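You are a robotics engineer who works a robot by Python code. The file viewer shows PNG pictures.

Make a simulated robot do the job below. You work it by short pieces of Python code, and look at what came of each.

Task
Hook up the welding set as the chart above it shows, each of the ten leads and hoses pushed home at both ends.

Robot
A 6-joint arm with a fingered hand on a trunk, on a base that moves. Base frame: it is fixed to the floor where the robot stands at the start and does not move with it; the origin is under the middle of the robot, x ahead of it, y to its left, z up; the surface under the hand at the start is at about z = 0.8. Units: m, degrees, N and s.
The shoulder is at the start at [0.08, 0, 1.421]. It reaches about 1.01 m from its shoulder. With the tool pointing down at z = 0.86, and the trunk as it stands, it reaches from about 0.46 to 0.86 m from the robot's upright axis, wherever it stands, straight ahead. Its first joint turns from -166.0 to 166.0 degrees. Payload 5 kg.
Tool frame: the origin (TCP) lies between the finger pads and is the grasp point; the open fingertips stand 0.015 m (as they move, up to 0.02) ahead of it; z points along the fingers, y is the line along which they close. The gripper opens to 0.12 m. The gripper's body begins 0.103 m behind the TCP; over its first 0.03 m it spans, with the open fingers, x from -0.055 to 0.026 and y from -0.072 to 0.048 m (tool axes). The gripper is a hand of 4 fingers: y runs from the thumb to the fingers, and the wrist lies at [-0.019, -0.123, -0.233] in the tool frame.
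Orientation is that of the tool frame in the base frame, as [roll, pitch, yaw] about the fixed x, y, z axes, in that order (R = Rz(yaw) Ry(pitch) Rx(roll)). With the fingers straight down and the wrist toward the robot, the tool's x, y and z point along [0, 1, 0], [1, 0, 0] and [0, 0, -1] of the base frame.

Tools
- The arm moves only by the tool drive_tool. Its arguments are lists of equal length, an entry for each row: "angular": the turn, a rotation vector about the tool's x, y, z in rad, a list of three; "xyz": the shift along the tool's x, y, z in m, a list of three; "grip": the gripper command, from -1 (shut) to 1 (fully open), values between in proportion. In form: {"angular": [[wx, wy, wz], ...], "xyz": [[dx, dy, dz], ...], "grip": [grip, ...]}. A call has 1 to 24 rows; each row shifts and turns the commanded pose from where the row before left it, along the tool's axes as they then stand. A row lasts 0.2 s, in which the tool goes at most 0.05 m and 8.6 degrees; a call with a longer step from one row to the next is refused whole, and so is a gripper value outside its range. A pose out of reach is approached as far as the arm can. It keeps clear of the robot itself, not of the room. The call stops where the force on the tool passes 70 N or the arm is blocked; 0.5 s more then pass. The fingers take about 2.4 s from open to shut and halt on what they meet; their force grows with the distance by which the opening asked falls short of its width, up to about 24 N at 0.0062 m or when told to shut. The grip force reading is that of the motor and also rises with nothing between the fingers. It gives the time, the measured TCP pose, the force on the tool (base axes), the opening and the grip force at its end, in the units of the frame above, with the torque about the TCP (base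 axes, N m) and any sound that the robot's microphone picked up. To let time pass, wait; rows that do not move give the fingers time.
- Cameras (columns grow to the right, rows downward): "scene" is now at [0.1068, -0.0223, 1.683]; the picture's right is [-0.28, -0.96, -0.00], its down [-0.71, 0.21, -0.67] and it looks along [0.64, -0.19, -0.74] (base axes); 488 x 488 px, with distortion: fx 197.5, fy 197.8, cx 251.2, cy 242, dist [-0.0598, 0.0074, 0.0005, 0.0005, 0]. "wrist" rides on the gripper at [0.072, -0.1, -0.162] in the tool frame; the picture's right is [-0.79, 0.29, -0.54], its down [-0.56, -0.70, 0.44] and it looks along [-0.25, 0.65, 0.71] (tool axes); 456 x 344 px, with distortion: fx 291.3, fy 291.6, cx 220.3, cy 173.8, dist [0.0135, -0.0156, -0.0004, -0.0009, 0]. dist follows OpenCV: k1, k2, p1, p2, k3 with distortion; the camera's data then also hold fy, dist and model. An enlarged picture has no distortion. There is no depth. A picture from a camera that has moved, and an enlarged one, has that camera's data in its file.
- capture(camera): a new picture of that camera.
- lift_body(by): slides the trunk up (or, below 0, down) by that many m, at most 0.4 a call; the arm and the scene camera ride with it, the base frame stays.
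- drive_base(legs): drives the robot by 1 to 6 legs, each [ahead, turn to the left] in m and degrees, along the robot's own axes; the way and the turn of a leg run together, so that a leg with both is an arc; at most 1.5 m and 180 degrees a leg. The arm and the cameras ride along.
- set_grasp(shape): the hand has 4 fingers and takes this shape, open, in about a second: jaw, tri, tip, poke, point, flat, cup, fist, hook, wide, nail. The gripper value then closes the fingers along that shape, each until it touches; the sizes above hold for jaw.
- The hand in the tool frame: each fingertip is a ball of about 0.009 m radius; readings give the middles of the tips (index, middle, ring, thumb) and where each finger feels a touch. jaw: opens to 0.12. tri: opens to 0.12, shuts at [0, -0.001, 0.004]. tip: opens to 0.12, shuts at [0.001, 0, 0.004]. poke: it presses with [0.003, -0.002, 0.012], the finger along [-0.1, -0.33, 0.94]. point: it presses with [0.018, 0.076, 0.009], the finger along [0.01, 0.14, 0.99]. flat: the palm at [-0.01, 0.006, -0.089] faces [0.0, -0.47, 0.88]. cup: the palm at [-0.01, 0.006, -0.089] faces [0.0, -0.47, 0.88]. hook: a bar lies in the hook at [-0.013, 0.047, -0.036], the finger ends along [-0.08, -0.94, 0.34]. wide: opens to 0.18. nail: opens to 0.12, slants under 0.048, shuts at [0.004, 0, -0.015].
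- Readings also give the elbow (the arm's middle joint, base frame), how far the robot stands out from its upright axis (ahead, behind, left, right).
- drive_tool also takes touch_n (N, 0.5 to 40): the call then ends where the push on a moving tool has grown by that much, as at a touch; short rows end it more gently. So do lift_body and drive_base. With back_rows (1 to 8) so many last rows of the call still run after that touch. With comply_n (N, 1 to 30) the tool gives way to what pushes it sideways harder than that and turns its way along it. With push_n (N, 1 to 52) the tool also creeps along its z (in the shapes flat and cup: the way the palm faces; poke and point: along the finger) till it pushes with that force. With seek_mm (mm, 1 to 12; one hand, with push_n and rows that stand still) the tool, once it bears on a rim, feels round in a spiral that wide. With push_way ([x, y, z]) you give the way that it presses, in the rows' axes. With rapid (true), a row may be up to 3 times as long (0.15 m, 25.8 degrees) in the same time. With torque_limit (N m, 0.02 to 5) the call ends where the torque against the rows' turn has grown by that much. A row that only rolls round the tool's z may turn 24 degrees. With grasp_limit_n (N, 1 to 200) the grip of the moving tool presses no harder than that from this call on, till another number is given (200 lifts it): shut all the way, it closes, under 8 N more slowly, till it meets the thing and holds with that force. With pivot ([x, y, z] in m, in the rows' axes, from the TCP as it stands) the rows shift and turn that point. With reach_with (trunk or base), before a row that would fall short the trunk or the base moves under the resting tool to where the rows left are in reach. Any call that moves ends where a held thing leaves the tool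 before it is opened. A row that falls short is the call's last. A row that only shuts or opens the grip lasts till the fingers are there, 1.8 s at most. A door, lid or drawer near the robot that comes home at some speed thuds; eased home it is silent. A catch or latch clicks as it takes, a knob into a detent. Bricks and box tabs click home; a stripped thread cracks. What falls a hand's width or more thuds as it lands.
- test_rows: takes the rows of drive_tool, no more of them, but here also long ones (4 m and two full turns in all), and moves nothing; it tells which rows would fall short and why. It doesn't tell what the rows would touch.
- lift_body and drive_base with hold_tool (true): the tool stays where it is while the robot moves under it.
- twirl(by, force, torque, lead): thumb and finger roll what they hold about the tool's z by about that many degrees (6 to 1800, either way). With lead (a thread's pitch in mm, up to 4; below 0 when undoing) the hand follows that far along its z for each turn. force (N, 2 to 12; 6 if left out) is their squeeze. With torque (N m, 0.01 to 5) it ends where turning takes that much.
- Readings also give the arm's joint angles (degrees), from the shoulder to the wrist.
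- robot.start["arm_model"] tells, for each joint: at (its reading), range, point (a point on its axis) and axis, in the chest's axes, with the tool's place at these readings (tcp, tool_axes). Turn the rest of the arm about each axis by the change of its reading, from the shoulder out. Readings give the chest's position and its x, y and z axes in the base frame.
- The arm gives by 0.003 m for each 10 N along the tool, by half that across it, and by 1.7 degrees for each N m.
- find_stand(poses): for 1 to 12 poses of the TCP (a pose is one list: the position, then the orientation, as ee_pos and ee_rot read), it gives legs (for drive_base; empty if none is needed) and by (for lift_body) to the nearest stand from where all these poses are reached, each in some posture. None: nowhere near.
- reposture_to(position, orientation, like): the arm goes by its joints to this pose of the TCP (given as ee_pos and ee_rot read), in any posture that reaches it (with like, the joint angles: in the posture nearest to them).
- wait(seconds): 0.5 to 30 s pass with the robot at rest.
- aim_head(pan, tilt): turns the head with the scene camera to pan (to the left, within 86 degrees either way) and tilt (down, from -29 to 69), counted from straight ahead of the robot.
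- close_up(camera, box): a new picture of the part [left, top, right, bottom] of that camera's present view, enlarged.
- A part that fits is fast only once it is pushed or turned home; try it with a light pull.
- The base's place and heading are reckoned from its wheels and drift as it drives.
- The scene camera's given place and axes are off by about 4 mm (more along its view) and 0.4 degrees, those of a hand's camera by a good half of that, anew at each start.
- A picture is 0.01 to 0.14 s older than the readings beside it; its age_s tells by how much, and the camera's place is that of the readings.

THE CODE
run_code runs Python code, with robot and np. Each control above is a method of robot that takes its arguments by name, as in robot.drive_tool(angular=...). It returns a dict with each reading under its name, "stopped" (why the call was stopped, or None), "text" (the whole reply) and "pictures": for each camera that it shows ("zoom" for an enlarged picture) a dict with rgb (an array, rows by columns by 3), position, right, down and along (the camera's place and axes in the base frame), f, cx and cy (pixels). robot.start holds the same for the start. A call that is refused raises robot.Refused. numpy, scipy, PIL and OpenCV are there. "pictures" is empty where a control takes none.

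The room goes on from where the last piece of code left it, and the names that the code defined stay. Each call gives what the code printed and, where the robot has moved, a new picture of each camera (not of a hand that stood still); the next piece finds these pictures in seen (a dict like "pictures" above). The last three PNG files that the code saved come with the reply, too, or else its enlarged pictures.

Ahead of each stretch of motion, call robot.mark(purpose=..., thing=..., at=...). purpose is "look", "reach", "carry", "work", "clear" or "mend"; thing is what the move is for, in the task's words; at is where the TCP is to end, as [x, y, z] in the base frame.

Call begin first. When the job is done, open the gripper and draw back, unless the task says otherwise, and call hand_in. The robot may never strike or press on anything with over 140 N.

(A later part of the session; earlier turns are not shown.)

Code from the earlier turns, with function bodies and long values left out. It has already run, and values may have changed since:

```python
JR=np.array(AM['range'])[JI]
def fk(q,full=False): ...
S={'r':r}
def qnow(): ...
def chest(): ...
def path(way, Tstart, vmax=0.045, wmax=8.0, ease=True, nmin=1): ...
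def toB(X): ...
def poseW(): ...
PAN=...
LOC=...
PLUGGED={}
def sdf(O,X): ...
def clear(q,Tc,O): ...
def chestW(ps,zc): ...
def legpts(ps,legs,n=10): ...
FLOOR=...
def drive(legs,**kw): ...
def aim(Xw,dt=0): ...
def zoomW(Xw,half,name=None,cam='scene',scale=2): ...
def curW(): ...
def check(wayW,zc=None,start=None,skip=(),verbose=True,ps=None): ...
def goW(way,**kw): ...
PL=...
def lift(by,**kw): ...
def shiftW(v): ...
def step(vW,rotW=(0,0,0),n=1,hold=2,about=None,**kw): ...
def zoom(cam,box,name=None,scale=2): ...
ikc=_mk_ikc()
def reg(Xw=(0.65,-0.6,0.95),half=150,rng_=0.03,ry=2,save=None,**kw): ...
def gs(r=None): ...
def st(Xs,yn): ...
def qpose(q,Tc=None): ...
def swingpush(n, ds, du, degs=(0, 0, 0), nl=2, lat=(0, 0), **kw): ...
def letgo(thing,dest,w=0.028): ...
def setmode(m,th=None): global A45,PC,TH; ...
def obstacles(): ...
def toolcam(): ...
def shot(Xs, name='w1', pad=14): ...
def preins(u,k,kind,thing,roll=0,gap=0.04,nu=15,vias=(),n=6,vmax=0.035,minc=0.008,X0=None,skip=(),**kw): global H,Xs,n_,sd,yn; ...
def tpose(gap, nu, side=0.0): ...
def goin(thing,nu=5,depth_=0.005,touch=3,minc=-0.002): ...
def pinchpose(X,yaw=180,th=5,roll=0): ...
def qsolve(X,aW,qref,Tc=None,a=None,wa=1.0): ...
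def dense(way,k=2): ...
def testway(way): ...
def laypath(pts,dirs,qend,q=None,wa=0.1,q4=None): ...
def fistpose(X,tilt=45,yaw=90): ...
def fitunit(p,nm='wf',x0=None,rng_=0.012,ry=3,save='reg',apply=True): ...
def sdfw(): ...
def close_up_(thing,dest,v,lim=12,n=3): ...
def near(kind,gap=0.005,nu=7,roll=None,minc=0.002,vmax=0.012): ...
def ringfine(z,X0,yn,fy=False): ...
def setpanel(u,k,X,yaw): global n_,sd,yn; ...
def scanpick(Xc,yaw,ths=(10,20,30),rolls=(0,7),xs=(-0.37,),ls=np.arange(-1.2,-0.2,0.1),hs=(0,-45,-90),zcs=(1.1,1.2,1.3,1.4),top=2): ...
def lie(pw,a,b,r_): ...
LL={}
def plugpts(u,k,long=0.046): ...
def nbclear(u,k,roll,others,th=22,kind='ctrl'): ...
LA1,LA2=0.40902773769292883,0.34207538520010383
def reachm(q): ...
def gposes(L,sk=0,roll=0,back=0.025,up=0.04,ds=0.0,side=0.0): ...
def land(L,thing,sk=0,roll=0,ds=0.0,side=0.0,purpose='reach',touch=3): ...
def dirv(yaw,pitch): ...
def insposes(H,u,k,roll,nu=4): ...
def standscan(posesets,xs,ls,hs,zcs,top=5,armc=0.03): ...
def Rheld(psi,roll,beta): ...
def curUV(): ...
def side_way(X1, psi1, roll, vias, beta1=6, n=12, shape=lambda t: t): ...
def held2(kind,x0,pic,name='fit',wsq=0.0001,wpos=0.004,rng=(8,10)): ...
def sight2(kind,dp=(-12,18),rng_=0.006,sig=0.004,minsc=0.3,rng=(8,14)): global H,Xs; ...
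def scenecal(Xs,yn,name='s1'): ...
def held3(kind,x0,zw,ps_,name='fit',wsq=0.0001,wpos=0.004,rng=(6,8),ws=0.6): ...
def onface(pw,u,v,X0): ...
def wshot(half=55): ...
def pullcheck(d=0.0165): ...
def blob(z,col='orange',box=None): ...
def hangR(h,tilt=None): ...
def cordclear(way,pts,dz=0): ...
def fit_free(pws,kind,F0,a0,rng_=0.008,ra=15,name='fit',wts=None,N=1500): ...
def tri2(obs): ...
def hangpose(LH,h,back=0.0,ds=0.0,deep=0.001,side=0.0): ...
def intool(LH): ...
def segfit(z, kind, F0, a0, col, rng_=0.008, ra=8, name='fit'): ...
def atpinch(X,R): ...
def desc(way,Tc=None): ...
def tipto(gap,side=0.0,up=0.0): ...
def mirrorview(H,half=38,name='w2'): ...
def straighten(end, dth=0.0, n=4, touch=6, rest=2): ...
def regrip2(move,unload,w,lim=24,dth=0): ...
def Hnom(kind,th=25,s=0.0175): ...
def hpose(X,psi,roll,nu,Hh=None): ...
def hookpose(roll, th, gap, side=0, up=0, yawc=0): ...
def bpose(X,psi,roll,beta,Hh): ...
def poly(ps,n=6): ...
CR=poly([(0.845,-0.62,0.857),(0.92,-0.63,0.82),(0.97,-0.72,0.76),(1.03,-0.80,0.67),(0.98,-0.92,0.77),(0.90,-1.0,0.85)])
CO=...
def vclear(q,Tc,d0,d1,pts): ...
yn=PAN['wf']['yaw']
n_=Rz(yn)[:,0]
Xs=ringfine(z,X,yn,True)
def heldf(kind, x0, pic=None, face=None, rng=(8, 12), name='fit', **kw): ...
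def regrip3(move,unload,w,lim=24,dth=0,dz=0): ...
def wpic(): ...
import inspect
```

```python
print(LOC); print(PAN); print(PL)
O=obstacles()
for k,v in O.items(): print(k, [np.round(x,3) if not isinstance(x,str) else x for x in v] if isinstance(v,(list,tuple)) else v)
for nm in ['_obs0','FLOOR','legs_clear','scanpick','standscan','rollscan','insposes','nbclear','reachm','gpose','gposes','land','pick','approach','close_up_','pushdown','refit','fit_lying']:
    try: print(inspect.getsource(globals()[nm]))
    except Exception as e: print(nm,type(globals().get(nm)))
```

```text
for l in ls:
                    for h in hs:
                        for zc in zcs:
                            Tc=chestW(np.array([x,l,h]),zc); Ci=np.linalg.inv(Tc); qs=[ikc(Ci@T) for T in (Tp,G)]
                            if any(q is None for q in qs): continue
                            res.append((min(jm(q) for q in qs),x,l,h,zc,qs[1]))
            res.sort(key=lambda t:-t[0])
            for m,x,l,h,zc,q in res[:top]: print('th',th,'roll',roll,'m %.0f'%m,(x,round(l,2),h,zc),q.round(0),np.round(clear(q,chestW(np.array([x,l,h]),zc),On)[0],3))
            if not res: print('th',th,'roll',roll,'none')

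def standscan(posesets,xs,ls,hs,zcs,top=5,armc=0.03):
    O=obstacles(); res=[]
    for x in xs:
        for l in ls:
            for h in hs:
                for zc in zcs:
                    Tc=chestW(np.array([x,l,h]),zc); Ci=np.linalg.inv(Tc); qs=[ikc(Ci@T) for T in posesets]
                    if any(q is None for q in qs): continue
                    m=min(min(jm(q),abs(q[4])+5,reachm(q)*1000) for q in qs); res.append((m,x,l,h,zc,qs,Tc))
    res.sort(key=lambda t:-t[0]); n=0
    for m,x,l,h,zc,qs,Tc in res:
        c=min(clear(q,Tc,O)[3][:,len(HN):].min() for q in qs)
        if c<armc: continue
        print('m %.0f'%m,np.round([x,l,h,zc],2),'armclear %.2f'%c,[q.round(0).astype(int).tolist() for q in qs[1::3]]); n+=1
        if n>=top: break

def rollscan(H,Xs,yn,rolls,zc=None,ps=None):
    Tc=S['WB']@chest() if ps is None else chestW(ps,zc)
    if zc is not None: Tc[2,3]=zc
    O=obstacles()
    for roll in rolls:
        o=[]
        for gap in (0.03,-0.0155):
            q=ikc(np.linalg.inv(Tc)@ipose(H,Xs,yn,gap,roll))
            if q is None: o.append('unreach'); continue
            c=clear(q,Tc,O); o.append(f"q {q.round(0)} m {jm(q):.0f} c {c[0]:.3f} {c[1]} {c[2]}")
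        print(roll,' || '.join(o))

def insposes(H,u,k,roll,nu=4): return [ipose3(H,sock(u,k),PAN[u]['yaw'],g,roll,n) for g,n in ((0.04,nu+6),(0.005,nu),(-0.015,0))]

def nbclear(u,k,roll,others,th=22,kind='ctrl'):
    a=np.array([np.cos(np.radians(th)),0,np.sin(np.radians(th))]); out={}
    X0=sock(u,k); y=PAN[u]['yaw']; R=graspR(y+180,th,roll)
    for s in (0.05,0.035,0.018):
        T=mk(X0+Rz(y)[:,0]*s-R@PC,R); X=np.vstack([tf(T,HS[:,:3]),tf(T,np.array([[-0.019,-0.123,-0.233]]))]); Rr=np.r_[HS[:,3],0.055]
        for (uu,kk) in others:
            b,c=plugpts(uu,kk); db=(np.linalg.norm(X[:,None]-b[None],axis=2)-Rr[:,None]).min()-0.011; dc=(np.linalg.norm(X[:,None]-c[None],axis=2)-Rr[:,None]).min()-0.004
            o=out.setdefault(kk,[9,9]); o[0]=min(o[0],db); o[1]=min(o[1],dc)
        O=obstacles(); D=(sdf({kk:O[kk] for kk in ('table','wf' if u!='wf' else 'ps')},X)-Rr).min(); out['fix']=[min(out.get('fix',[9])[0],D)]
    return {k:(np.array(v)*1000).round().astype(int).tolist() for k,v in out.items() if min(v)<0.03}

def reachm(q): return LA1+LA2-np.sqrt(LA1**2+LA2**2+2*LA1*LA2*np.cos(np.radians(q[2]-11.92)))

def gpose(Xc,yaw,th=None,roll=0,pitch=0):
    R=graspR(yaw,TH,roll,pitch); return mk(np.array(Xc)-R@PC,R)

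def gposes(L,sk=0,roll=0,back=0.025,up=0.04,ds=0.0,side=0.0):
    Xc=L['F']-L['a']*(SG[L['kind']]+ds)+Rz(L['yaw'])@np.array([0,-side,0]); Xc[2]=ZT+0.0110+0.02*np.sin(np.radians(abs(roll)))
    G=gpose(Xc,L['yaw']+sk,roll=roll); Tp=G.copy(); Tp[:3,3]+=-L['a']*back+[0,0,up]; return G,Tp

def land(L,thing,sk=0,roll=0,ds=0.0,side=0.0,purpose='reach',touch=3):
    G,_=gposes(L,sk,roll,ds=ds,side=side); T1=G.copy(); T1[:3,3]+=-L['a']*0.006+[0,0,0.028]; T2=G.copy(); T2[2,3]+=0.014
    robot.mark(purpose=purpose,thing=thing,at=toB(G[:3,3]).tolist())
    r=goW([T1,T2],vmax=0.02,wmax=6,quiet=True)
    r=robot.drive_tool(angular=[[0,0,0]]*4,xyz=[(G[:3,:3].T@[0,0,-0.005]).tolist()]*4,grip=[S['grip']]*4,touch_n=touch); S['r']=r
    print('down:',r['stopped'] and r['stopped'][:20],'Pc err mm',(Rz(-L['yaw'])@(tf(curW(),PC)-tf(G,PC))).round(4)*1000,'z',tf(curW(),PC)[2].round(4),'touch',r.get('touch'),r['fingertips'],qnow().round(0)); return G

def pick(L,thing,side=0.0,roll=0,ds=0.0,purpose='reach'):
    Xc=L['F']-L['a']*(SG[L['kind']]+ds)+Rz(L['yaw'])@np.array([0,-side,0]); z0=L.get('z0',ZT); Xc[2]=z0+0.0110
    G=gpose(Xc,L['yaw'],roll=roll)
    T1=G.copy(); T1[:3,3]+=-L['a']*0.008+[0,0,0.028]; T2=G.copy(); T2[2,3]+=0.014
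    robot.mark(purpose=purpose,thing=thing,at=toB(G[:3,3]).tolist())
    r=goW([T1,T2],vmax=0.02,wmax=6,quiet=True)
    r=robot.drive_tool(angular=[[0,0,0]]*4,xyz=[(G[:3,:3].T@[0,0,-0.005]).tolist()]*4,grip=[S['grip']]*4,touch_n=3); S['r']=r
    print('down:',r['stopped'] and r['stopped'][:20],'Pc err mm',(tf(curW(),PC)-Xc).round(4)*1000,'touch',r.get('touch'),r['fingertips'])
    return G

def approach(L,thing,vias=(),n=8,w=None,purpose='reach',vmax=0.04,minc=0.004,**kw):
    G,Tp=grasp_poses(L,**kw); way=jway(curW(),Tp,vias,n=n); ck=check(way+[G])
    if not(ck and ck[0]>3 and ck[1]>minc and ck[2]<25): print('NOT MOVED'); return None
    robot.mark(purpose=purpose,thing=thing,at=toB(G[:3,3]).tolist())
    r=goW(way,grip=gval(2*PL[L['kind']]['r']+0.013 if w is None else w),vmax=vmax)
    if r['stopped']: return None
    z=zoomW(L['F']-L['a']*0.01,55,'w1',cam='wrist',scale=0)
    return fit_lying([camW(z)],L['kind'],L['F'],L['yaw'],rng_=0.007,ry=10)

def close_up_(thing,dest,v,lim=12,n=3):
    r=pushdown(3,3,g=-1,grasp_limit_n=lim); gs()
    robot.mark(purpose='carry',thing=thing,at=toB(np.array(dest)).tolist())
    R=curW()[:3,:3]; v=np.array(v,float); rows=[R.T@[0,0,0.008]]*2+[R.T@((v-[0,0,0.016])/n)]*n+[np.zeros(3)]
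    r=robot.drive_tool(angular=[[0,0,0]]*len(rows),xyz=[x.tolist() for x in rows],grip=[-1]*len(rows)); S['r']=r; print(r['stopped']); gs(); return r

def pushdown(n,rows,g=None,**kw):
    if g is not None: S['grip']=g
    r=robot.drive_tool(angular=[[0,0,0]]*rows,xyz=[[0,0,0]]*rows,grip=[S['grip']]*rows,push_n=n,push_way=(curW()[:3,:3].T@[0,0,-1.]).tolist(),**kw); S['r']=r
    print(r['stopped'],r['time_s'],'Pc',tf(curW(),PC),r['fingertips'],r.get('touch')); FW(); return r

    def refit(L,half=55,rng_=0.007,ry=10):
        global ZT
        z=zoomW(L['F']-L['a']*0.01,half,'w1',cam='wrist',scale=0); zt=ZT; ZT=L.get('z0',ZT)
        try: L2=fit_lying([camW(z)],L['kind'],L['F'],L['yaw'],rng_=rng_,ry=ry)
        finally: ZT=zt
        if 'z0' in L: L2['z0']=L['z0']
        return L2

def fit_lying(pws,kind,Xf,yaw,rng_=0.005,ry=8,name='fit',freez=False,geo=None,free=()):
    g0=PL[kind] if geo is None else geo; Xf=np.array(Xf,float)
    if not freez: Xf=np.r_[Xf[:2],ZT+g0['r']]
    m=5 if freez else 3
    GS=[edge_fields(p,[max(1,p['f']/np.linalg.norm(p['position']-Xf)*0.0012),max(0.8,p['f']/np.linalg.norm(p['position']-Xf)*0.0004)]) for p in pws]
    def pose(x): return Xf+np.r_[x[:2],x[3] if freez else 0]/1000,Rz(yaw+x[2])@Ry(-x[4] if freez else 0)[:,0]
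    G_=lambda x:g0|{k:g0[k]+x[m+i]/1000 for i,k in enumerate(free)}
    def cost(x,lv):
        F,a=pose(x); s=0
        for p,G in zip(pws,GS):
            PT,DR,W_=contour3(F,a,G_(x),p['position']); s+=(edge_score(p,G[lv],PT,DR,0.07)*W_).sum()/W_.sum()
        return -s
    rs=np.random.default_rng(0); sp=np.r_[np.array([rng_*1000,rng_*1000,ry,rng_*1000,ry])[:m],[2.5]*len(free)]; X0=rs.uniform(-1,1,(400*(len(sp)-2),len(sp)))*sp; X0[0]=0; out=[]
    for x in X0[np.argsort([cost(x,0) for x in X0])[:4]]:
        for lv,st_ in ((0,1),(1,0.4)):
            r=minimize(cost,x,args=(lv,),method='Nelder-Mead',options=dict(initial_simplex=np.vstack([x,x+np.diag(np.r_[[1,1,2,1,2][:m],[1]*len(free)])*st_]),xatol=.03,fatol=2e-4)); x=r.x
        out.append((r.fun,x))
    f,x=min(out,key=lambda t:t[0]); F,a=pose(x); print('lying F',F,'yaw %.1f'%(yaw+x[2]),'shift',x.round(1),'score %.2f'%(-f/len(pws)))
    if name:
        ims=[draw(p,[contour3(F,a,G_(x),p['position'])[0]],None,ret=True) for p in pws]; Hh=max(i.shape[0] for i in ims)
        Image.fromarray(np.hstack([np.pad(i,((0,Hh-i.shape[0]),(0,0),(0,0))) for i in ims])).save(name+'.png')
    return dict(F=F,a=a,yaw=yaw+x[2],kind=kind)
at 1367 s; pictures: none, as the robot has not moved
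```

```python
print(LOC); print(PAN); print(PL)
O=obstacles()
for k,v in O.items(): print(k, str(v).replace('\n',' ')[:260])
print(FLOOR.keys())
```

```text
{'ps': {'FEEDER': (-0.1007, 0.2753), 'FUME': (0, 0.2753), 'SENSE': (0.1007, 0.2753), 'PLUS': (-0.1007, 0.1895), 'COOLER': (0, 0.1895), 'MINUS': (0.1007, 0.1895), 'FLOW': (-0.1007, 0.0583), 'RETURN': (0, 0.0583), 'CONTROL': (0.1007, 0.0583)}, 'wf': {'GAS': (-0.0852, 0.148), 'CONTROL': (0, 0.148), 'POWER': (0.0852, 0.148), 'REMOTE': (-0.0852, 0.0576), 'IN': (0, 0.0576), 'OUT': (0.0852, 0.0576)}, 'bp': {'FAN': (0, 0.2495), 'SENSE': (0, 0.1587), 'EARTH': (0, 0.0679)}, 'gp': {'ARGON': (0, 0.15), 'PEDAL': (0, 0.06)}}
{'ps': {'o': array([ 0.8059, -0.63  ,  0.8005]), 'yaw': 16.5}, 'wf': {'o': array([ 0.8461, -1.0822,  0.8005]), 'yaw': -9.7}, 'bp': {'o': array([ 0.4346, -0.4045,  0.8005]), 'yaw': 0.0}, 'gp': {'o': array([ 0.4397, -1.2154,  0.8005]), 'yaw': -0.55}}
{'power': {'r': 0.012, 'body': 0.038, 'cone': 0.008, 'pin': 0.015, 'pr': 0.0042}, 'ctrl': {'r': 0.0097, 'body': 0.027, 'cone': 0.008, 'pin': 0.015, 'pr': 0.0055}, 'hose': {'r': 0.008, 'body': 0.0245, 'cone': 0.008, 'pin': 0.015, 'pr': 0.003}}
table {'c': array([ 0.45  , -0.745 ,  0.7802]), 'h': array([0.45  , 0.745 , 0.0202]), 'yaw': 0.0}
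ps {'c': array([ 0.6189, -0.6854,  0.98  ]), 'h': array([0.195 , 0.15  , 0.1795]), 'yaw': 16.5}
psh {'c': array([ 0.6189, -0.6854,  1.0052]), 'h': array([0.085 , 0.01  , 0.2047]), 'yaw': 16.5}
wf {'c': array([ 0.6598, -1.0504,  0.914 ]), 'h': array([0.189 , 0.135 , 0.1135]), 'yaw': -9.7}
wfh {'c': array([ 0.6589, -1.0502,  0.9387]), 'h': array([0.085 , 0.01  , 0.1382]), 'yaw': -9.7}
gp {'c': array([ 0.395 , -1.211 ,  0.9155]), 'h': array([0.045, 0.059, 0.115]), 'yaw': 0.0}
bp {'c': array([ 0.3895, -0.407 ,  0.9655]), 'h': array([0.0445, 0.059 , 0.165 ]), 'yaw': 0.0}
chart {'c': array([ 0.3725, -1.09  ,  1.3125]), 'h': array([0.0125, 0.26  , 0.1775]), 'yaw': 0.0}
post {'c': array([ 0.355 , -1.345 ,  1.1353]), 'h': array([0.015 , 0.015 , 0.3347]), 'yaw': 0.0}
spipe {'c': array([ 0.1875, -0.409 ,  0.8327]), 'h': array([0.1575, 0.011 , 0.0323]), 'yaw': 0.0}
cpipe {'c': array([ 0.19  , -1.21  ,  0.8902]), 'h': array([0.16  , 0.01  , 0.0897]), 'yaw': 0.0}
pillar {'c': array([-0.57, -1.95,  1.5 ]), 'h': array([0.43, 0.35, 1.5 ]), 'yaw': 0.0}
legFR {'c': array([ 0.83  , -0.0675,  0.38  ]), 'h': array([0.03  , 0.0325, 0.38  ]), 'yaw': 0.0}
legFL {'c': array([ 0.83  , -1.4225,  0.38  ]), 'h': array([0.03  , 0.0325, 0.38  ]), 'yaw': 0.0}
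plug bp EARTH {'c': array([ 0.4621, -0.4045,  0.8684]), 'h': array([0.0275, 0.011 , 0.011 ]), 'yaw': 0.0}
plug ps RETURN {'c': array([ 0.8251, -0.6231,  0.8588]), 'h': array([0.0275, 0.011 , 0.011 ]), 'yaw': 16.5}
plug wf OUT {'c': array([ 0.8876, -1.0029,  0.8581]), 'h': array([0.0275, 0.011 , 0.011 ]), 'yaw': -9.7}
plug gp PEDAL {'c': array([ 0.4672, -1.2156,  0.8607]), 'h': array([0.0275, 0.011 , 0.011 ]), 'yaw': -0.55}
plug wf REMOTE {'c': array([ 0.8597, -1.171 ,  0.8583]), 'h': array([0.0275, 0.011 , 0.011 ]), 'yaw': -9.7}
plug wf POWER {'c': array([ 0.888 , -1.0003,  0.9483]), 'h': array([0.0275, 0.011 , 0.011 ]), 'yaw': -9.7}
plug ps PLUS {'c': array([ 0.86  , -0.7195,  0.9891]), 'h': array([0.0275, 0.011 , 0.011 ]), 'yaw': 16.5}
plug ps FLOW {'c': array([ 0.8613, -0.7142,  0.857 ]), 'h': array([0.0275, 0.011 , 0.011 ]), 'yaw': 16.5}
floor {'c': array([ 0.5, -0.5, -0.5]), 'h': array([3.5, 3.5, 0.5]), 'yaw': 0.0}
crossR {'c': array([ 0.455 , -1.4225,  0.175 ]), 'h': array([0.405 , 0.0325, 0.075 ]), 'yaw': 0.0}
dict_keys(['table', 'pillar', 'rack', 'cab'])
at 1367 s; pictures: none, as the robot has not moved
```

```python
PLUGGED['wf IN']=(Xs.copy(),yn)
print(qnow().round(0), poseW(), S['r']['chest position'])
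T0_=curW(); T0_=shiftW(T0_,-n_*0.004) if False else T0_
```

```text
[ 79.  24.  65. -62. -89. 126.] [  1.4764  -1.1134 -91.4866] [1.4186, -0.8707, 1.3854]
at 1367 s; pictures: none, as the robot has not moved
```

```python
setmode('nail',22)
for nm in ('gy1','gy2'):
    G,Tp=gposes(LL[nm]); print(nm)
    standscan([Tp,G,G],[-0.36,-0.42],np.arange(-1.25,-0.6,0.1),[0,-20,-45,20,45,70,88],[1.3,1.4,1.5,1.55],top=8)
```

```text
gy1
m 2 [-0.36 -1.05 20.    1.5 ] armclear 0.05 [[9, 39, 21, 10, -101, -134]]
m 2 [-0.36 -1.25 20.    1.4 ] armclear 0.05 [[-9, 45, 28, 22, -109, -113]]
m 2 [-0.36 -1.25 45.    1.4 ] armclear 0.05 [[19, 47, 25, 20, -109, -117]]
m 2 [-0.36 -1.05  0.    1.5 ] armclear 0.05 [[-13, 40, 19, 11, -100, -132]]
m 1 [ -0.36  -0.95 -20.     1.5 ] armclear 0.05 [[-26, 36, 28, 7, -105, -137]]
m -0 [-0.36 -0.85 20.    1.5 ] armclear 0.05 [[30, 38, 22, -4, -103, -152]]
m -1 [-0.36 -0.95 20.    1.5 ] armclear 0.05 [[20, 34, 30, 3, -107, -143]]
m -1 [ -0.36  -0.85 -20.     1.5 ] armclear 0.05 [[-16, 35, 29, -1, -106, -147]]
gy2
m 4 [-0.36 -1.15 20.    1.5 ] armclear 0.08 [[-3, 38, 23, 20, -99, -120]]
m 3 [ -0.36  -1.05 -20.     1.5 ] armclear 0.08 [[-38, 32, 35, 17, -106, -122]]
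m 2 [ -0.36  -1.25 -20.     1.4 ] armclear 0.08 [[-56, 48, 21, 28, -102, -106]]
m 2 [-0.36 -0.95  0.    1.55] armclear 0.08 [[-5, 34, 20, 8, -96, -137]]
m 2 [-0.36 -1.25  0.    1.4 ] armclear 0.08 [[-34, 40, 38, 28, -110, -103]]
m 2 [ -0.42  -1.15 -20.     1.4 ] armclear 0.08 [[-45, 49, 19, 22, -105, -115]]
m 1 [-0.36 -0.85  0.    1.55] armclear 0.08 [[6, 35, 18, 0, -96, -146]]
m 0 [ -0.36  -0.95 -45.     1.5 ] armclear 0.08 [[-56, 32, 35, 12, -107, -130]]
at 1367 s; pictures: none, as the robot has not moved
```

```python
print(JR); print(S['r']['text'][-700:]); print(LA1,LA2); print(FLOOR)
for nm in ('gy1','gy2'):
  for th in (12,22):
    setmode('nail',th); G,Tp=gposes(LL[nm]); print(nm,th)
    standscan([Tp,G,G],[-0.31],np.arange(-1.25,-0.8,0.1),[0],[1.35,1.4,1.45,1.5,1.55],top=3)
```

```text
[[-164.  164.]
 [ -66.  124.]
 [   2.  147.]
 [-164.  164.]
 [-115.  115.]
 [-172.  172.]]
.07, -0.04]
grip_width: 0.0077
gripper_force: 24.3
shape: nail
fingertips: [[0.0081, 0.0134, -0.0143], [-0.0109, -0.0027, -0.0691], [-0.0332, -0.0051, -0.078], [0.0007, -0.0145, -0.0177]]
touch: [[0.0076, 0.0068, -0.014], -, -, [0.0032, -0.0078, -0.0166]]
joint angles: [78.8, 24.0, 0.0, 65.3, -62.4, -89.3, 126.1]
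elbow: [1.1882, -0.8617, 1.0318]
joints allow a turn about the tool's z of: [60.0, -90.0]
trunk travel left (down, up): [-0.665, 0.175]
robot x, y, heading: [1.4213, -0.871, -123.9]
stands out: [0.296, 0.296, 0.338, 0.65]
chest position: [1.4186, -0.8707, 1.3854]
chest axes: [[-0.5521, -0.8338, 0.0003], [0.8338, -0.5521, 0.0005], [-0.0002, 0.0006, 1.0]]
head pan, tilt: [-84.9, 52.7]
0.40902773769292883 0.34207538520010383
{'table': {'c': array([ 0.45 , -0.745,  0.   ]), 'h': array([0.45 , 0.745, 1.   ]), 'yaw': 0.0}, 'pillar': {'c': array([-0.57, -1.95,  1.  ]), 'h': array([0.43, 0.35, 2.  ]), 'yaw': 0.0}, 'rack': {'c': array([-1.275,  1.   ,  1.   ]), 'h': array([0.325, 0.6  , 2.   ]), 'yaw': 0.0}, 'cab': {'c': array([-1.94, -0.25,  1.  ]), 'h': array([0.56, 1.25, 2.  ]), 'yaw': 0.0}}
gy1 12
m 9 [-0.31 -1.25  0.    1.5 ] armclear 0.05 [[-32, 36, 30, 27, -94, -119]]
m 8 [-0.31 -1.15  0.    1.55] armclear 0.05 [[-23, 31, 29, 22, -93, -129]]
m 6 [-0.31 -1.05  0.    1.55] armclear 0.05 [[-12, 23, 44, 16, -102, -136]]
gy1 22
m 6 [-0.31 -1.25  0.    1.45] armclear 0.05 [[-34, 41, 27, 25, -103, -111]]
m 5 [-0.31 -1.15  0.    1.5 ] armclear 0.05 [[-25, 33, 33, 19, -104, -120]]
m 3 [-0.31 -0.95  0.    1.55] armclear 0.05 [[-3, 27, 33, 5, -102, -140]]
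gy2 12
m 14 [-0.31 -1.25  0.    1.5 ] armclear 0.08 [[-35, 29, 42, 30, -96, -111]]
m 13 [-0.31 -1.15  0.    1.55] armclear 0.08 [[-26, 23, 43, 26, -96, -121]]
m 5 [-0.31 -1.05  0.    1.55] armclear 0.08 [[-14, 16, 55, 20, -104, -129]]
gy2 22
m 5 [-0.31 -1.05  0.    1.55] armclear 0.08 [[-17, 23, 40, 16, -103, -124]]
m 5 [-0.31 -1.25  0.    1.45] armclear 0.08 [[-37, 34, 41, 29, -106, -103]]
m 3 [-0.31 -1.15  0.    1.5 ] armclear 0.08 [[-28, 26, 45, 23, -107, -112]]
at 1367 s; pictures: none, as the robot has not moved
```

```python
setmode('nail',19)
T_=curW(); T_[:3,3]-=n_*0.004
T1=T_.copy(); T1[:3,3]+=-T_[:3,2]*0.03+n_*0.006
T2=T_.copy(); T2[:3,3]+=-T_[:3,2]*0.09+n_*0.04
Tc=S['WB']@chest(); q2=ikc(np.linalg.inv(Tc)@T2); print(q2.round(0))
QG=np.array([-5,8,118,10,-80,-40.])
ctrl=np.array([q2,[70,8,100,-35,-85,100],QG]); wq=[]
for t in np.linspace(0,1,13)[1:]:
    wq.append(qpose(ctrl[0]*(1-t)**2+2*t*(1-t)*ctrl[1]+t*t*ctrl[2]))
way=[T1,T2]+wq
print(check(way,skip=('plug wf IN',),start=T_)); print(check(wq,start=T2)); print(cordclear(wq,np.vstack([CO,CR])))
for T in wq: print(T[:3,3].round(2),end=' ')
print(len(path(way,T_,0.045,8)))
def foot(ps,legs,n=14):
    Pn=legpts(ps,legs,n); xs=np.linspace(-0.296,0.296,7); ys=np.linspace(-0.338,0.338,7)
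    B=np.array([[x,y] for x in xs for y in (-0.338,0.338)]+[[x,y] for y in ys for x in (-0.296,0.296)])
    cs,sn=np.cos(np.radians(Pn[:,2]))[:,None],np.sin(np.radians(Pn[:,2]))[:,None]
    X=np.stack([Pn[:,:1]+cs*B[:,0]-sn*B[:,1],Pn[:,1:2]+sn*B[:,0]+cs*B[:,1],np.zeros((len(Pn),len(B)))],2)
    D=sdf(FLOOR,X.reshape(-1,3)).reshape(len(FLOOR),len(legs),-1).min(2)
    return {k:D[i].round(2).tolist() for i,k in enumerate(FLOOR) if D[i].min()<0.2},Pn[-1].round(3)
Lg=[[-1.04,1.5],[-0.87,90],[-0.95,0],[-0.755,90],[-0.9,0],[-0.2,-90]]
print(foot(poseW(),Lg))
```

```text
[  72.   15.   92.  -65. -103.  114.]
joint margin 13 [  72.   15.   90.  -64. -102.  114.] clear 0.011 ('wf', 'cam') max step 5 end q [ -5.   8. 118.  10. -80. -40.]
(np.float64(12.68687356482755), np.float64(0.01137605725964928), np.float64(5.139333281715409))
joint margin 13 [  72.   14.   92.  -63. -102.  113.] clear 0.039 ('plug wf REMOTE', 'idx') max step 3 end q [ -5.   8. 118.  10. -80. -40.]
(np.float64(12.920817392988809), np.float64(0.03939117085665984), np.float64(3.2959441788324852))
0.054
[ 0.93 -1.15  0.9 ] [ 0.92 -1.19  0.89] [ 0.92 -1.24  0.87] [ 0.93 -1.3   0.86] [ 0.95 -1.37  0.86] [ 0.99 -1.44  0.86] [ 1.04 -1.52  0.86] [ 1.11 -1.59  0.87] [ 1.19 -1.66  0.88] [ 1.3 -1.7  0.9] [ 1.41 -1.73  0.92] [ 1.54 -1.74  0.95] 35
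({'table': [0.23, 0.14, 0.14, 0.14, 0.16, 0.07], 'pillar': [1.3, 1.83, 1.74, 1.3, 0.4, 0.15], 'rack': [2.11, 1.59, 0.64, 0.15, 0.21, 0.98]}, array([-0.622, -1.028,  0.013]))
at 1367 s; pictures: none, as the robot has not moved
```

```python
QG=np.array([-5,-14,120,10,-70,-60.])
ctrl=np.array([q2,[66,-14,112,-45,-85,95],QG]); wq=[]
for t in np.linspace(0,1,13)[1:]:
    wq.append(qpose(ctrl[0]*(1-t)**2+2*t*(1-t)*ctrl[1]+t*t*ctrl[2]))
way=[T1,T2]+wq
print(check(wq,start=T2)); print(cordclear(wq,np.vstack([CO,CR])))
for T in wq: print(T[:3,3].round(2),end=' ')
print(len(path(way,T_,0.045,8)))
print(testway(way))
for Lg in ([[-1.04,1.5],[-0.87,90],[-0.95,0],[-0.755,90],[-0.95,0],[-0.2,-90]],[[-1.04,1.5],[-0.87,90],[-0.99,0],[-0.755,90],[-0.95,0],[-0.2,-90]]):
    print(foot(poseW(),Lg))
```

```text
joint margin 13 [  72.   13.   93.  -64. -102.  113.] clear 0.066 ('plug wf REMOTE', 'thIP') max step 4 end q [ -5. -14. 120.  10. -70. -60.]
(np.float64(12.74299345157688), np.float64(0.06556750550564801), np.float64(3.68626451415156))
0.053
[ 0.95 -1.14  0.89] [ 0.97 -1.17  0.86] [ 1.   -1.21  0.84] [ 1.02 -1.25  0.81] [ 1.05 -1.3   0.8 ] [ 1.09 -1.35  0.78] [ 1.14 -1.41  0.77] [ 1.2  -1.46  0.77] [ 1.26 -1.5   0.77] [ 1.34 -1.54  0.77] [ 1.42 -1.57  0.79] [ 1.52 -1.59  0.8 ] 37
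every row is in reach
True
({'table': [0.23, 0.14, 0.14, 0.14, 0.16, 0.07], 'pillar': [1.3, 1.83, 1.74, 1.3, 0.35, 0.1], 'rack': [2.11, 1.59, 0.64, 0.15, 0.21, 1.03]}, array([-0.622, -1.078,  0.013]))
({'table': [0.23, 0.14, 0.14, 0.15, 0.2, 0.11], 'pillar': [1.3, 1.83, 1.74, 1.3, 0.35, 0.1], 'rack': [2.11, 1.59, 0.6, 0.11, 0.19, 1.02]}, array([-0.662, -1.078,  0.013]))
at 1367 s; pictures: scene, wrist
```

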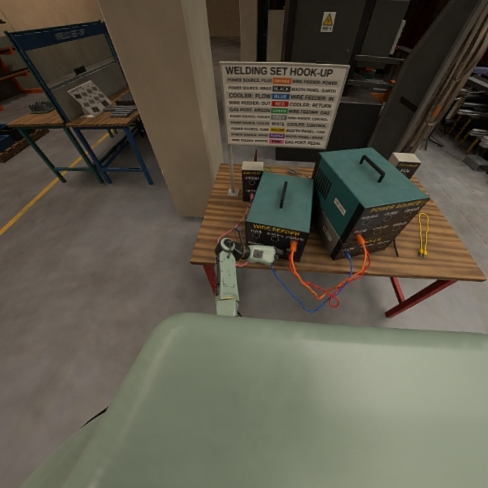

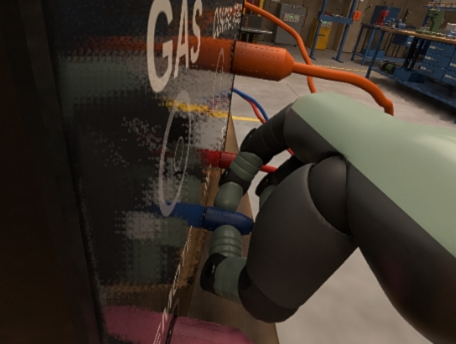

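```python
QG=np.array([-5,30,124,10,-88,-60.])
ctrl=np.array([q2,[62,36,116,-55,-98,100],QG]); wq=[]
for t in np.linspace(0,1,13)[1:]:
    wq.append(qpose(ctrl[0]*(1-t)**2+2*t*(1-t)*ctrl[1]+t*t*ctrl[2]))
way=[T1,T2]+wq
print(check(wq,start=T2)); print(cordclear(wq,np.vstack([CO,CR])))
for T in wq: print(T[:3,3].round(2),end=' ')
print(len(path(way,T_,0.045,8)))
print(testway(way))
```

```text
joint margin 10 [ -2.  29. 125.   6. -88. -51.] clear 0.048 ('wf', 'idx') max step 3 end q [ -5.  30. 124.  10. -88. -60.]
(np.float64(10.400644756484553), np.float64(0.04761233754434552), np.float64(3.4783118055268574))
0.053
[ 0.9  -1.16  0.97] [ 0.88 -1.21  1.01] [ 0.86 -1.27  1.04] [ 0.86 -1.34  1.07] [ 0.88 -1.42  1.1 ] [ 0.91 -1.51  1.12] [ 0.96 -1.59  1.14] [ 1.04 -1.68  1.15] [ 1.14 -1.75  1.17] [ 1.25 -1.8   1.18] [ 1.39 -1.83  1.19] [ 1.54 -1.84  1.2 ] 37
every row is in reach
True
at 1367 s; pictures: scene, wrist
```

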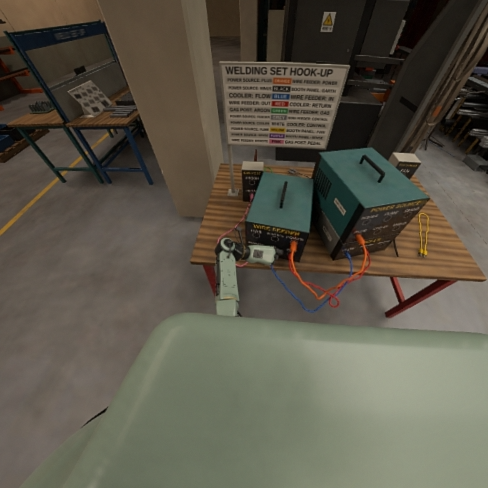

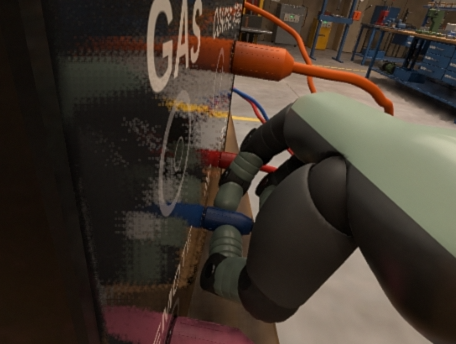

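```python
for QG in ([-12,22,100,22,-100,-110],[-12,15,112,20,-100,-110],[-5,12,118,20,-104,-100]):
    print(QG,fk(np.array(QG,float))[:3,3].round(2),fk(np.array(QG,float))[:3,2].round(2))
QG=np.array([-12,16,110,20,-100,-105.])
ctrl=np.array([q2,[62,34,116,-55,-98,100],QG]); wq=[]
for t in np.linspace(0,1,13)[1:]:
    wq.append(qpose(ctrl[0]*(1-t)**2+2*t*(1-t)*ctrl[1]+t*t*ctrl[2]))
way=[T1,T2]+wq
print(check(wq,start=T2)); print(cordclear(wq,np.vstack([CO,CR])))
for T in wq: print(T[:3,3].round(2),end=' ')
print(len(path(way,T_,0.045,8)))
```

```text
[-12, 22, 100, 22, -100, -110] [ 0.65  0.17 -0.46] [ 0.6  -0.09 -0.79]
[-12, 15, 112, 20, -100, -110] [ 0.61  0.16 -0.44] [ 0.67 -0.11 -0.73]
[-5, 12, 118, 20, -104, -100] [ 0.59  0.09 -0.44] [ 0.57 -0.23 -0.79]
joint margin 12 [  72.   15.   92.  -64. -103.  113.] clear 0.050 ('wf', 'idx') max step 4 end q [ -12.   16.  110.   20. -100. -105.]
(np.float64(12.115980853888004), np.float64(0.04972969793652848), np.float64(3.553899763181846))
0.053
[ 0.91 -1.16  0.96] [ 0.89 -1.21  0.99] [ 0.88 -1.27  1.02] [ 0.88 -1.34  1.03] [ 0.91 -1.43  1.03] [ 0.95 -1.51  1.03] [ 1.02 -1.59  1.02] [ 1.11 -1.65  1.01] [ 1.21 -1.7   1.  ] [ 1.33 -1.74  0.98] [ 1.46 -1.75  0.96] [ 1.62 -1.73  0.94] 45
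at 1367 s; pictures: none, as the robot has not moved
```

```python
setmode('nail',12); G,Tp=gposes(LL['gy2']); Tcg=chestW(np.array([-0.315,-1.12,0]),1.55)
for up in (0,0.04,0.08,0.12):
    T=G.copy(); T[2,3]+=up; print(up,ikc(np.linalg.inv(Tcg)@T).round(0))
QG=np.array([-20,10,76,24,-102,-122.]); print((Tcg@fk(QG))[:3,3].round(2))
ctrl=np.array([q2,[66,40,122,-55,-98,100],[20,20,100,0,-100,-10],QG]); wq=[]
for t in np.linspace(0,1,15)[1:]:
    c=ctrl.copy()
    while len(c)>1: c=c[:-1]*(1-t)+c[1:]*t
    wq.append(qpose(c[0]))
way=[T1,T2]+wq
print(check(wq,start=T2)); print(cordclear(wq,np.vstack([CO,CR])))
for T in wq: print(T[:3,3].round(2),end=' ')
print(len(path(way,T_,0.045,8))); setmode('nail',19)
```

```text
0 [ -22.   21.   46.   24.  -98. -124.]
0.04 [ -22.   18.   59.   25. -107. -120.]
0.08 [ -22.   16.   69.   26. -114. -116.]
0.12 [ -22.   15.   77.   28. -120. -112.]
[ 0.1  -0.93  0.85]
joint margin 12 [  72.   15.   92.  -64. -103.  113.] clear 0.047 ('wf', 'idx') max step 4 end q [ -20.   10.   76.   24. -102. -122.]
(np.float64(12.094156417544227), np.float64(0.04659408557807615), np.float64(3.684962594421009))
0.053
[ 0.89 -1.17  0.99] [ 0.87 -1.22  1.03] [ 0.86 -1.29  1.06] [ 0.87 -1.37  1.06] [ 0.9  -1.46  1.05] [ 0.96 -1.54  1.03] [ 1.03 -1.61  0.99] [ 1.12 -1.66  0.95] [ 1.22 -1.68  0.9 ] [ 1.32 -1.69  0.86] [ 1.41 -1.68  0.81] [ 1.5  -1.64  0.77] [ 1.58 -1.6   0.72] [ 1.65 -1.53  0.68] 50
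at 1367 s; pictures: none, as the robot has not moved
```

```python
QG=np.array([-20,14,80,24,-103,-120.]); print((Tcg@fk(QG))[:3,3].round(2),clear(QG,Tcg,obstacles())[:3])
step(-n_*0.004,n=1,hold=0)
letgo('blue hose plug at wire feeder IN',qpose(QG)[:3,3],w=0.028); gs(); st(Xs,yn)
T_=curW()
T1=T_.copy(); T1[:3,3]+=-T_[:3,2]*0.03+n_*0.006
T2=T_.copy(); T2[:3,3]+=-T_[:3,2]*0.09+n_*0.04
q2=ikc(np.linalg.inv(S['WB']@chest())@T2)
ctrl=np.array([q2,[66,38,122,-55,-96,100],[20,22,100,0,-100,-10],QG]); wq=[]
for t in np.linspace(0,1,15)[1:]:
    c=ctrl.copy()
    while len(c)>1: c=c[:-1]*(1-t)+c[1:]*t
    wq.append(qpose(c[0]))
ck=check(wq,start=T2)
if ck and ck[0]>5 and ck[1]>0.02:
    r=goW([T1,T2]+wq,vmax=0.045,wmax=8.4); print(qnow().round(0))
```

```text
[ 0.16 -0.91  0.9 ] (np.float64(0.07605948899231785), 'chart', 'wrist')
   None 1367.7 TCP W [ 0.8597 -1.0819  0.8454] {}
  F W [3.6 1.8 2.9] T W [-0.06   0.057 -0.02 ] tips [0.0081, 0.0134, -0.0143] [-0.001, -0.0146, -0.017]
  grip 1370.0 0.0291 0.0 [0.0033, 0.0238, -0.014] [0.003, -0.0248, -0.0161] None
  F(out,side,up) [-0.1 -1.   1.1] M [-0.006 -0.089 -0.092] pinch [16.5 -0.7  3. ] camgap 0.014 heard None
joint margin 12 [  72.   15.   92.  -64. -103.  113.] clear 0.047 ('wf', 'idx') max step 4 end q [ -20.   14.   80.   24. -103. -120.]
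stopped: None | time_s: 1380.6 | ee_pos: [1.3365, -1.3771, 0.7267] | ee_rot: [-168.1, 4.4, 109.4] | force: [-0.7, -0.4, -0.2] | torque: [0.01, 0.0, -0.01] | grip_width: 0.0283 | gripper_force: 0.1 | joint angles: [-20.6, 13.4, 0.0, 80.0, 23.9, -102.7, -119.8] | robot x, y, heading: [1.4213, -0.871, -123.9] | stands out: [0.583, 0.296, 0.338, 0.338]
  err mm [ 4.6607  4.0529 -5.2688] deg 0.6
[ -21.   13.   80.   24. -103. -120.]
at 1381 s; pictures: scene, wrist
```

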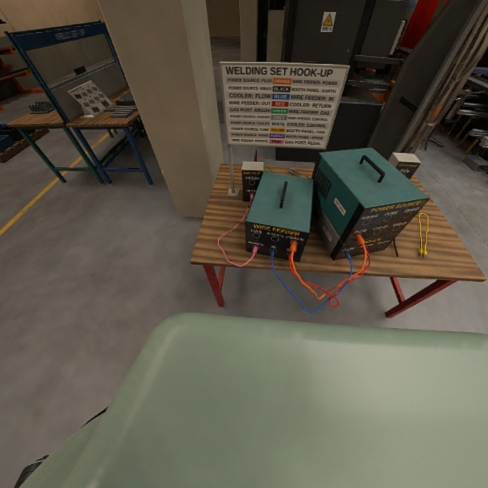

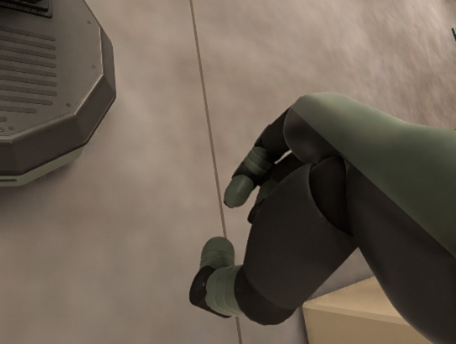

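```python
z=zoom('scene',[225,215,325,300],'a1',2)
z=zoom('scene',[310,195,420,290],'a2',2)
```

```text
at 1381 s; pictures: a1.png, a2.png
```

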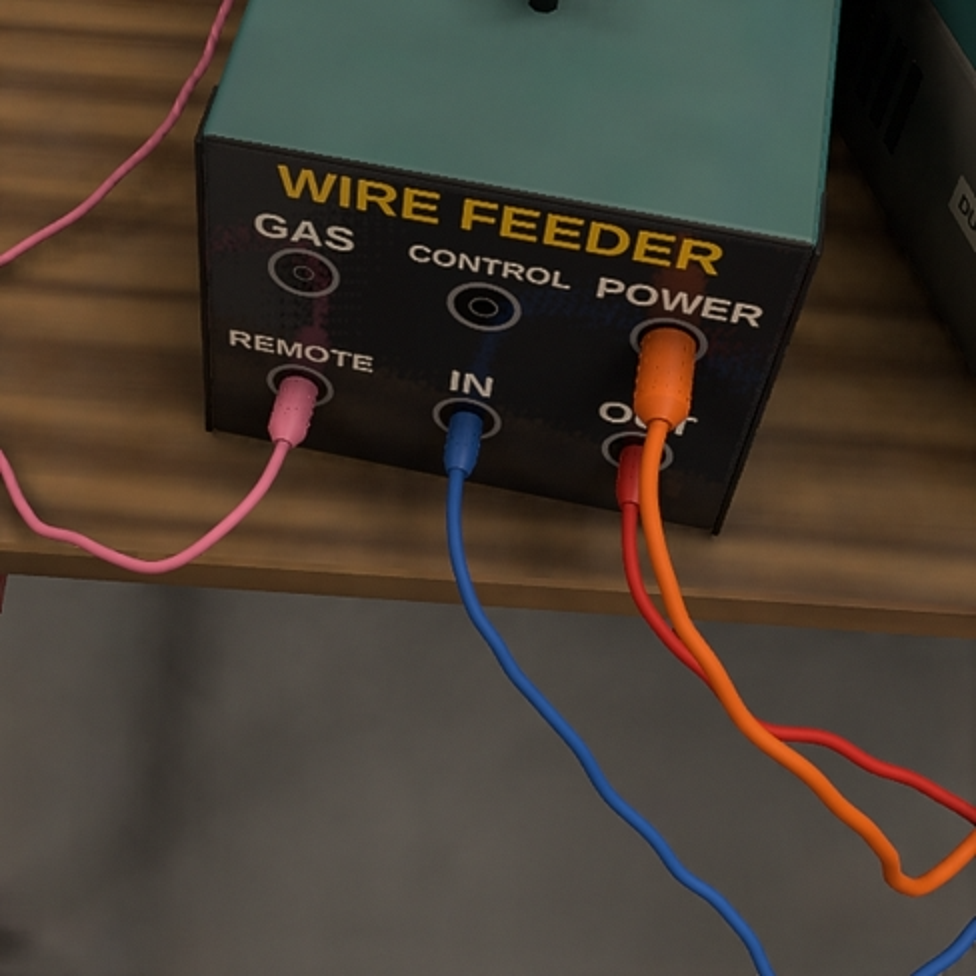

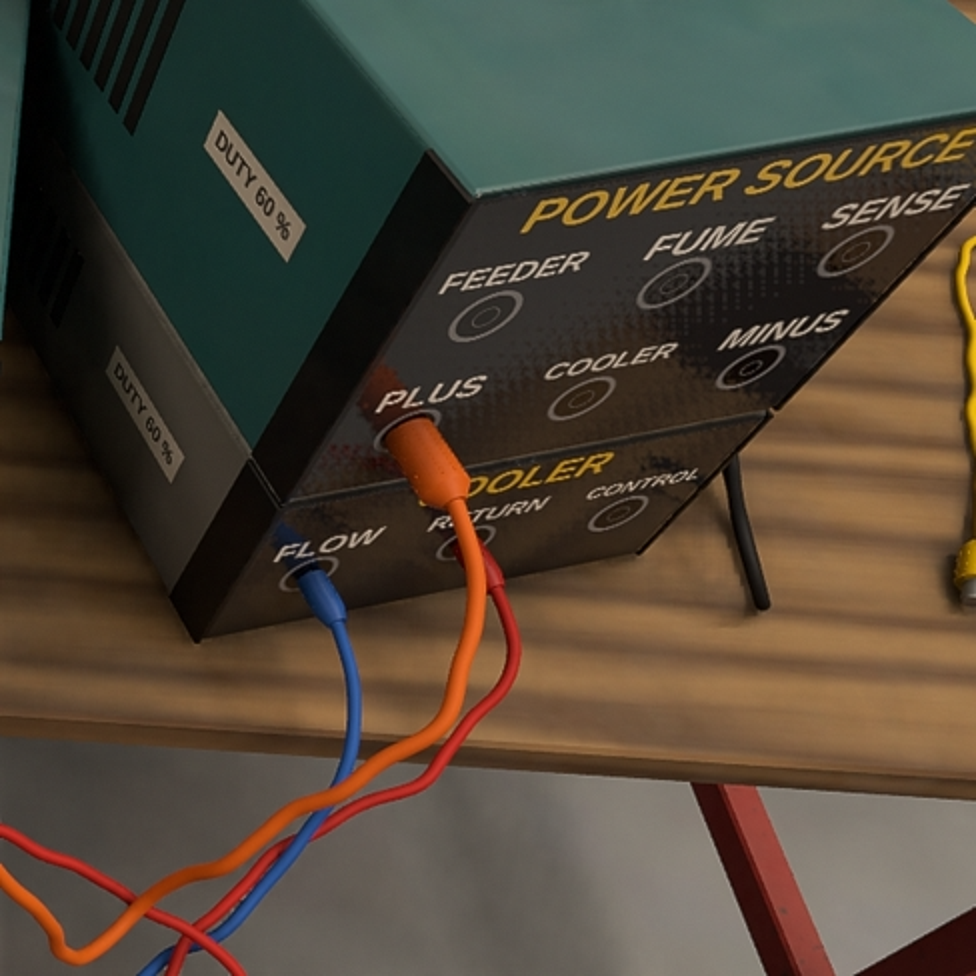

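```python
reg((0.65,-0.85,0.95),half=110,rng_=0.02,ry=2,save=None)
Lg=[[-1.04,1.5],[-0.87,90],[-0.97,0],[-0.755,90],[-0.45,0]]
print(foot(poseW(),Lg))
robot.mark(purpose='reach',thing='grey lead plug',at=toB(np.array([0.07,-0.93,0.82])).tolist())
lift(0.165)
r=drive(Lg[:4])
aim((0.25,-0.8,0.85))
```

```text
register [0.0005 0.0046 0.3381] score 0.68
  at [  1.4767  -1.1084 -91.1486]
({'table': [0.23, 0.14, 0.14, 0.15, 0.18], 'rack': [2.1, 1.58, 0.61, 0.13, 0.17]}, array([-0.518, -0.457, 90.351]))
stopped: None | time_s: 1383.1 | ee_pos: [1.3372, -1.3766, 0.8916] | chest position: [1.4181, -0.8729, 1.5499]
stopped: None | time_s: 1404.1 | ee_pos: [0.3802, 1.7185, 0.8933] | force: [-0.2, -0.1, 0.3] | robot x, y, heading: [0.2995, 1.2151, 56.2]
  W [-0.5953  0.0392 88.9514]
at 1405 s; pictures: scene, wrist, 1482_zoom.png
```

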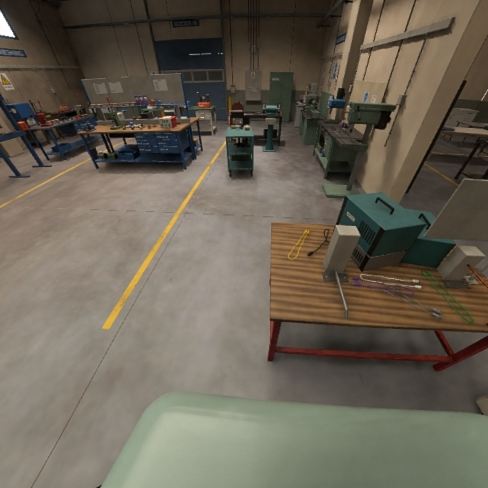

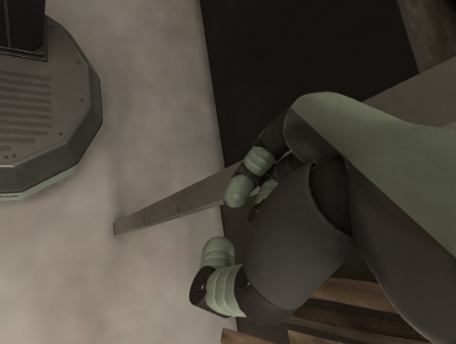

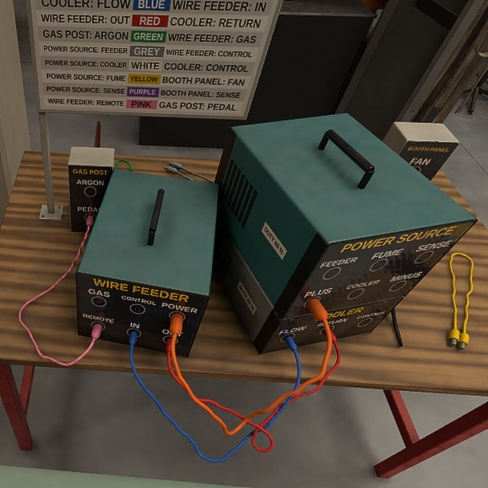

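```python
reg((0.45,-0.65,0.9),half=110,rng_=0.1,ry=4,save='reg')
z=zoomW((0.17,-0.75,0.81),55,'a1',scale=2)
```

```text
register [-0.0208 -0.0068  0.8902] score 0.585
  at [-0.6155  0.0311 89.8416]
at 1405 s; pictures: reg.png, a1.png
```

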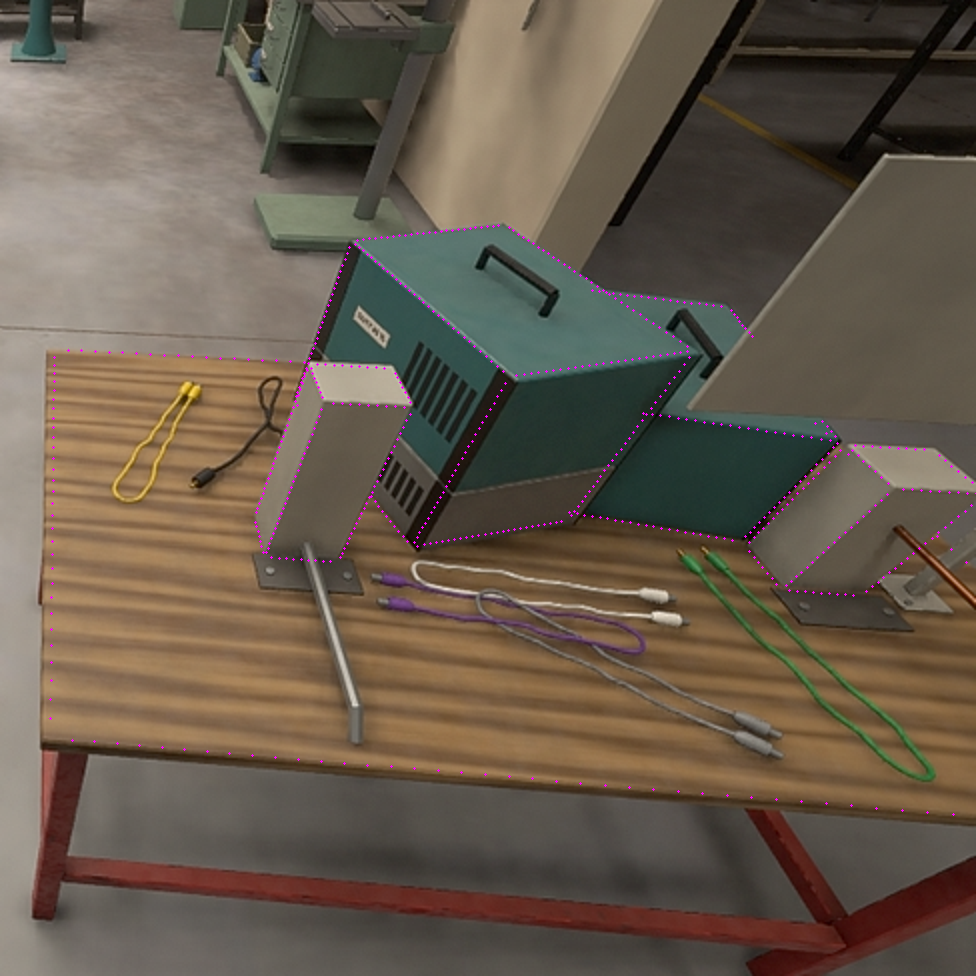

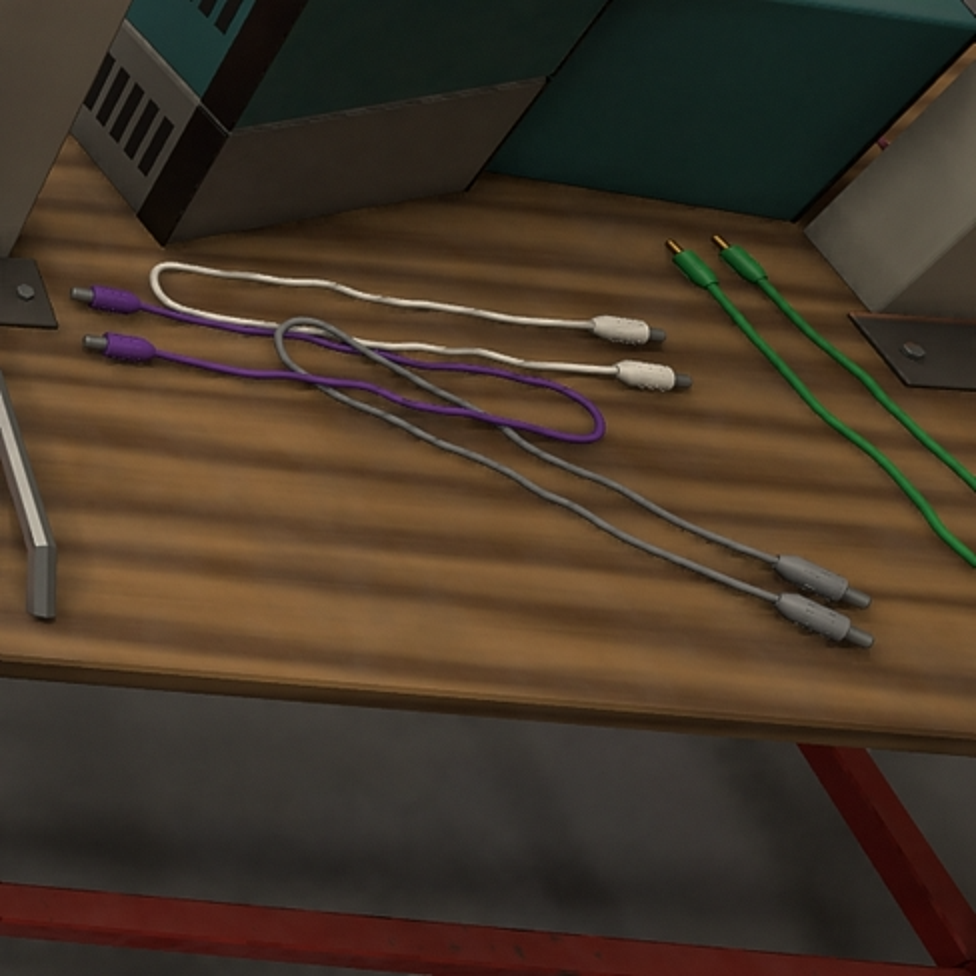

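```python
Lg=[[-1.07,0],[-0.1,-89.8]]; print(foot(poseW(),Lg))
r=drive(Lg); aim((0.2,-0.85,0.85))
reg((0.4,-0.85,0.9),half=130,rng_=0.08,ry=4,save='reg')
z=zoomW(LL['gy2']['F']+[0.03,0.0,0],35,'a1',scale=2)
```

```text
({'table': [0.28, 0.18], 'pillar': [0.26, 0.06], 'rack': [0.15, 1.06]}, array([-0.682, -1.102,  0.042]))
stopped: None | time_s: 1415.7 | ee_pos: [0.1106, 0.2222, 0.8909] | force: [-0.4, 0.0, 0.3] | robot x, y, heading: [-0.3948, 0.29, -32.1]
  W [-0.681  -1.1237  1.5416]
register [ 0.0037 -0.0156  0.6675] score 0.743
  at [-0.6771 -1.1404  2.2091]
at 1418 s; pictures: scene, wrist, reg.png, a1.png
```

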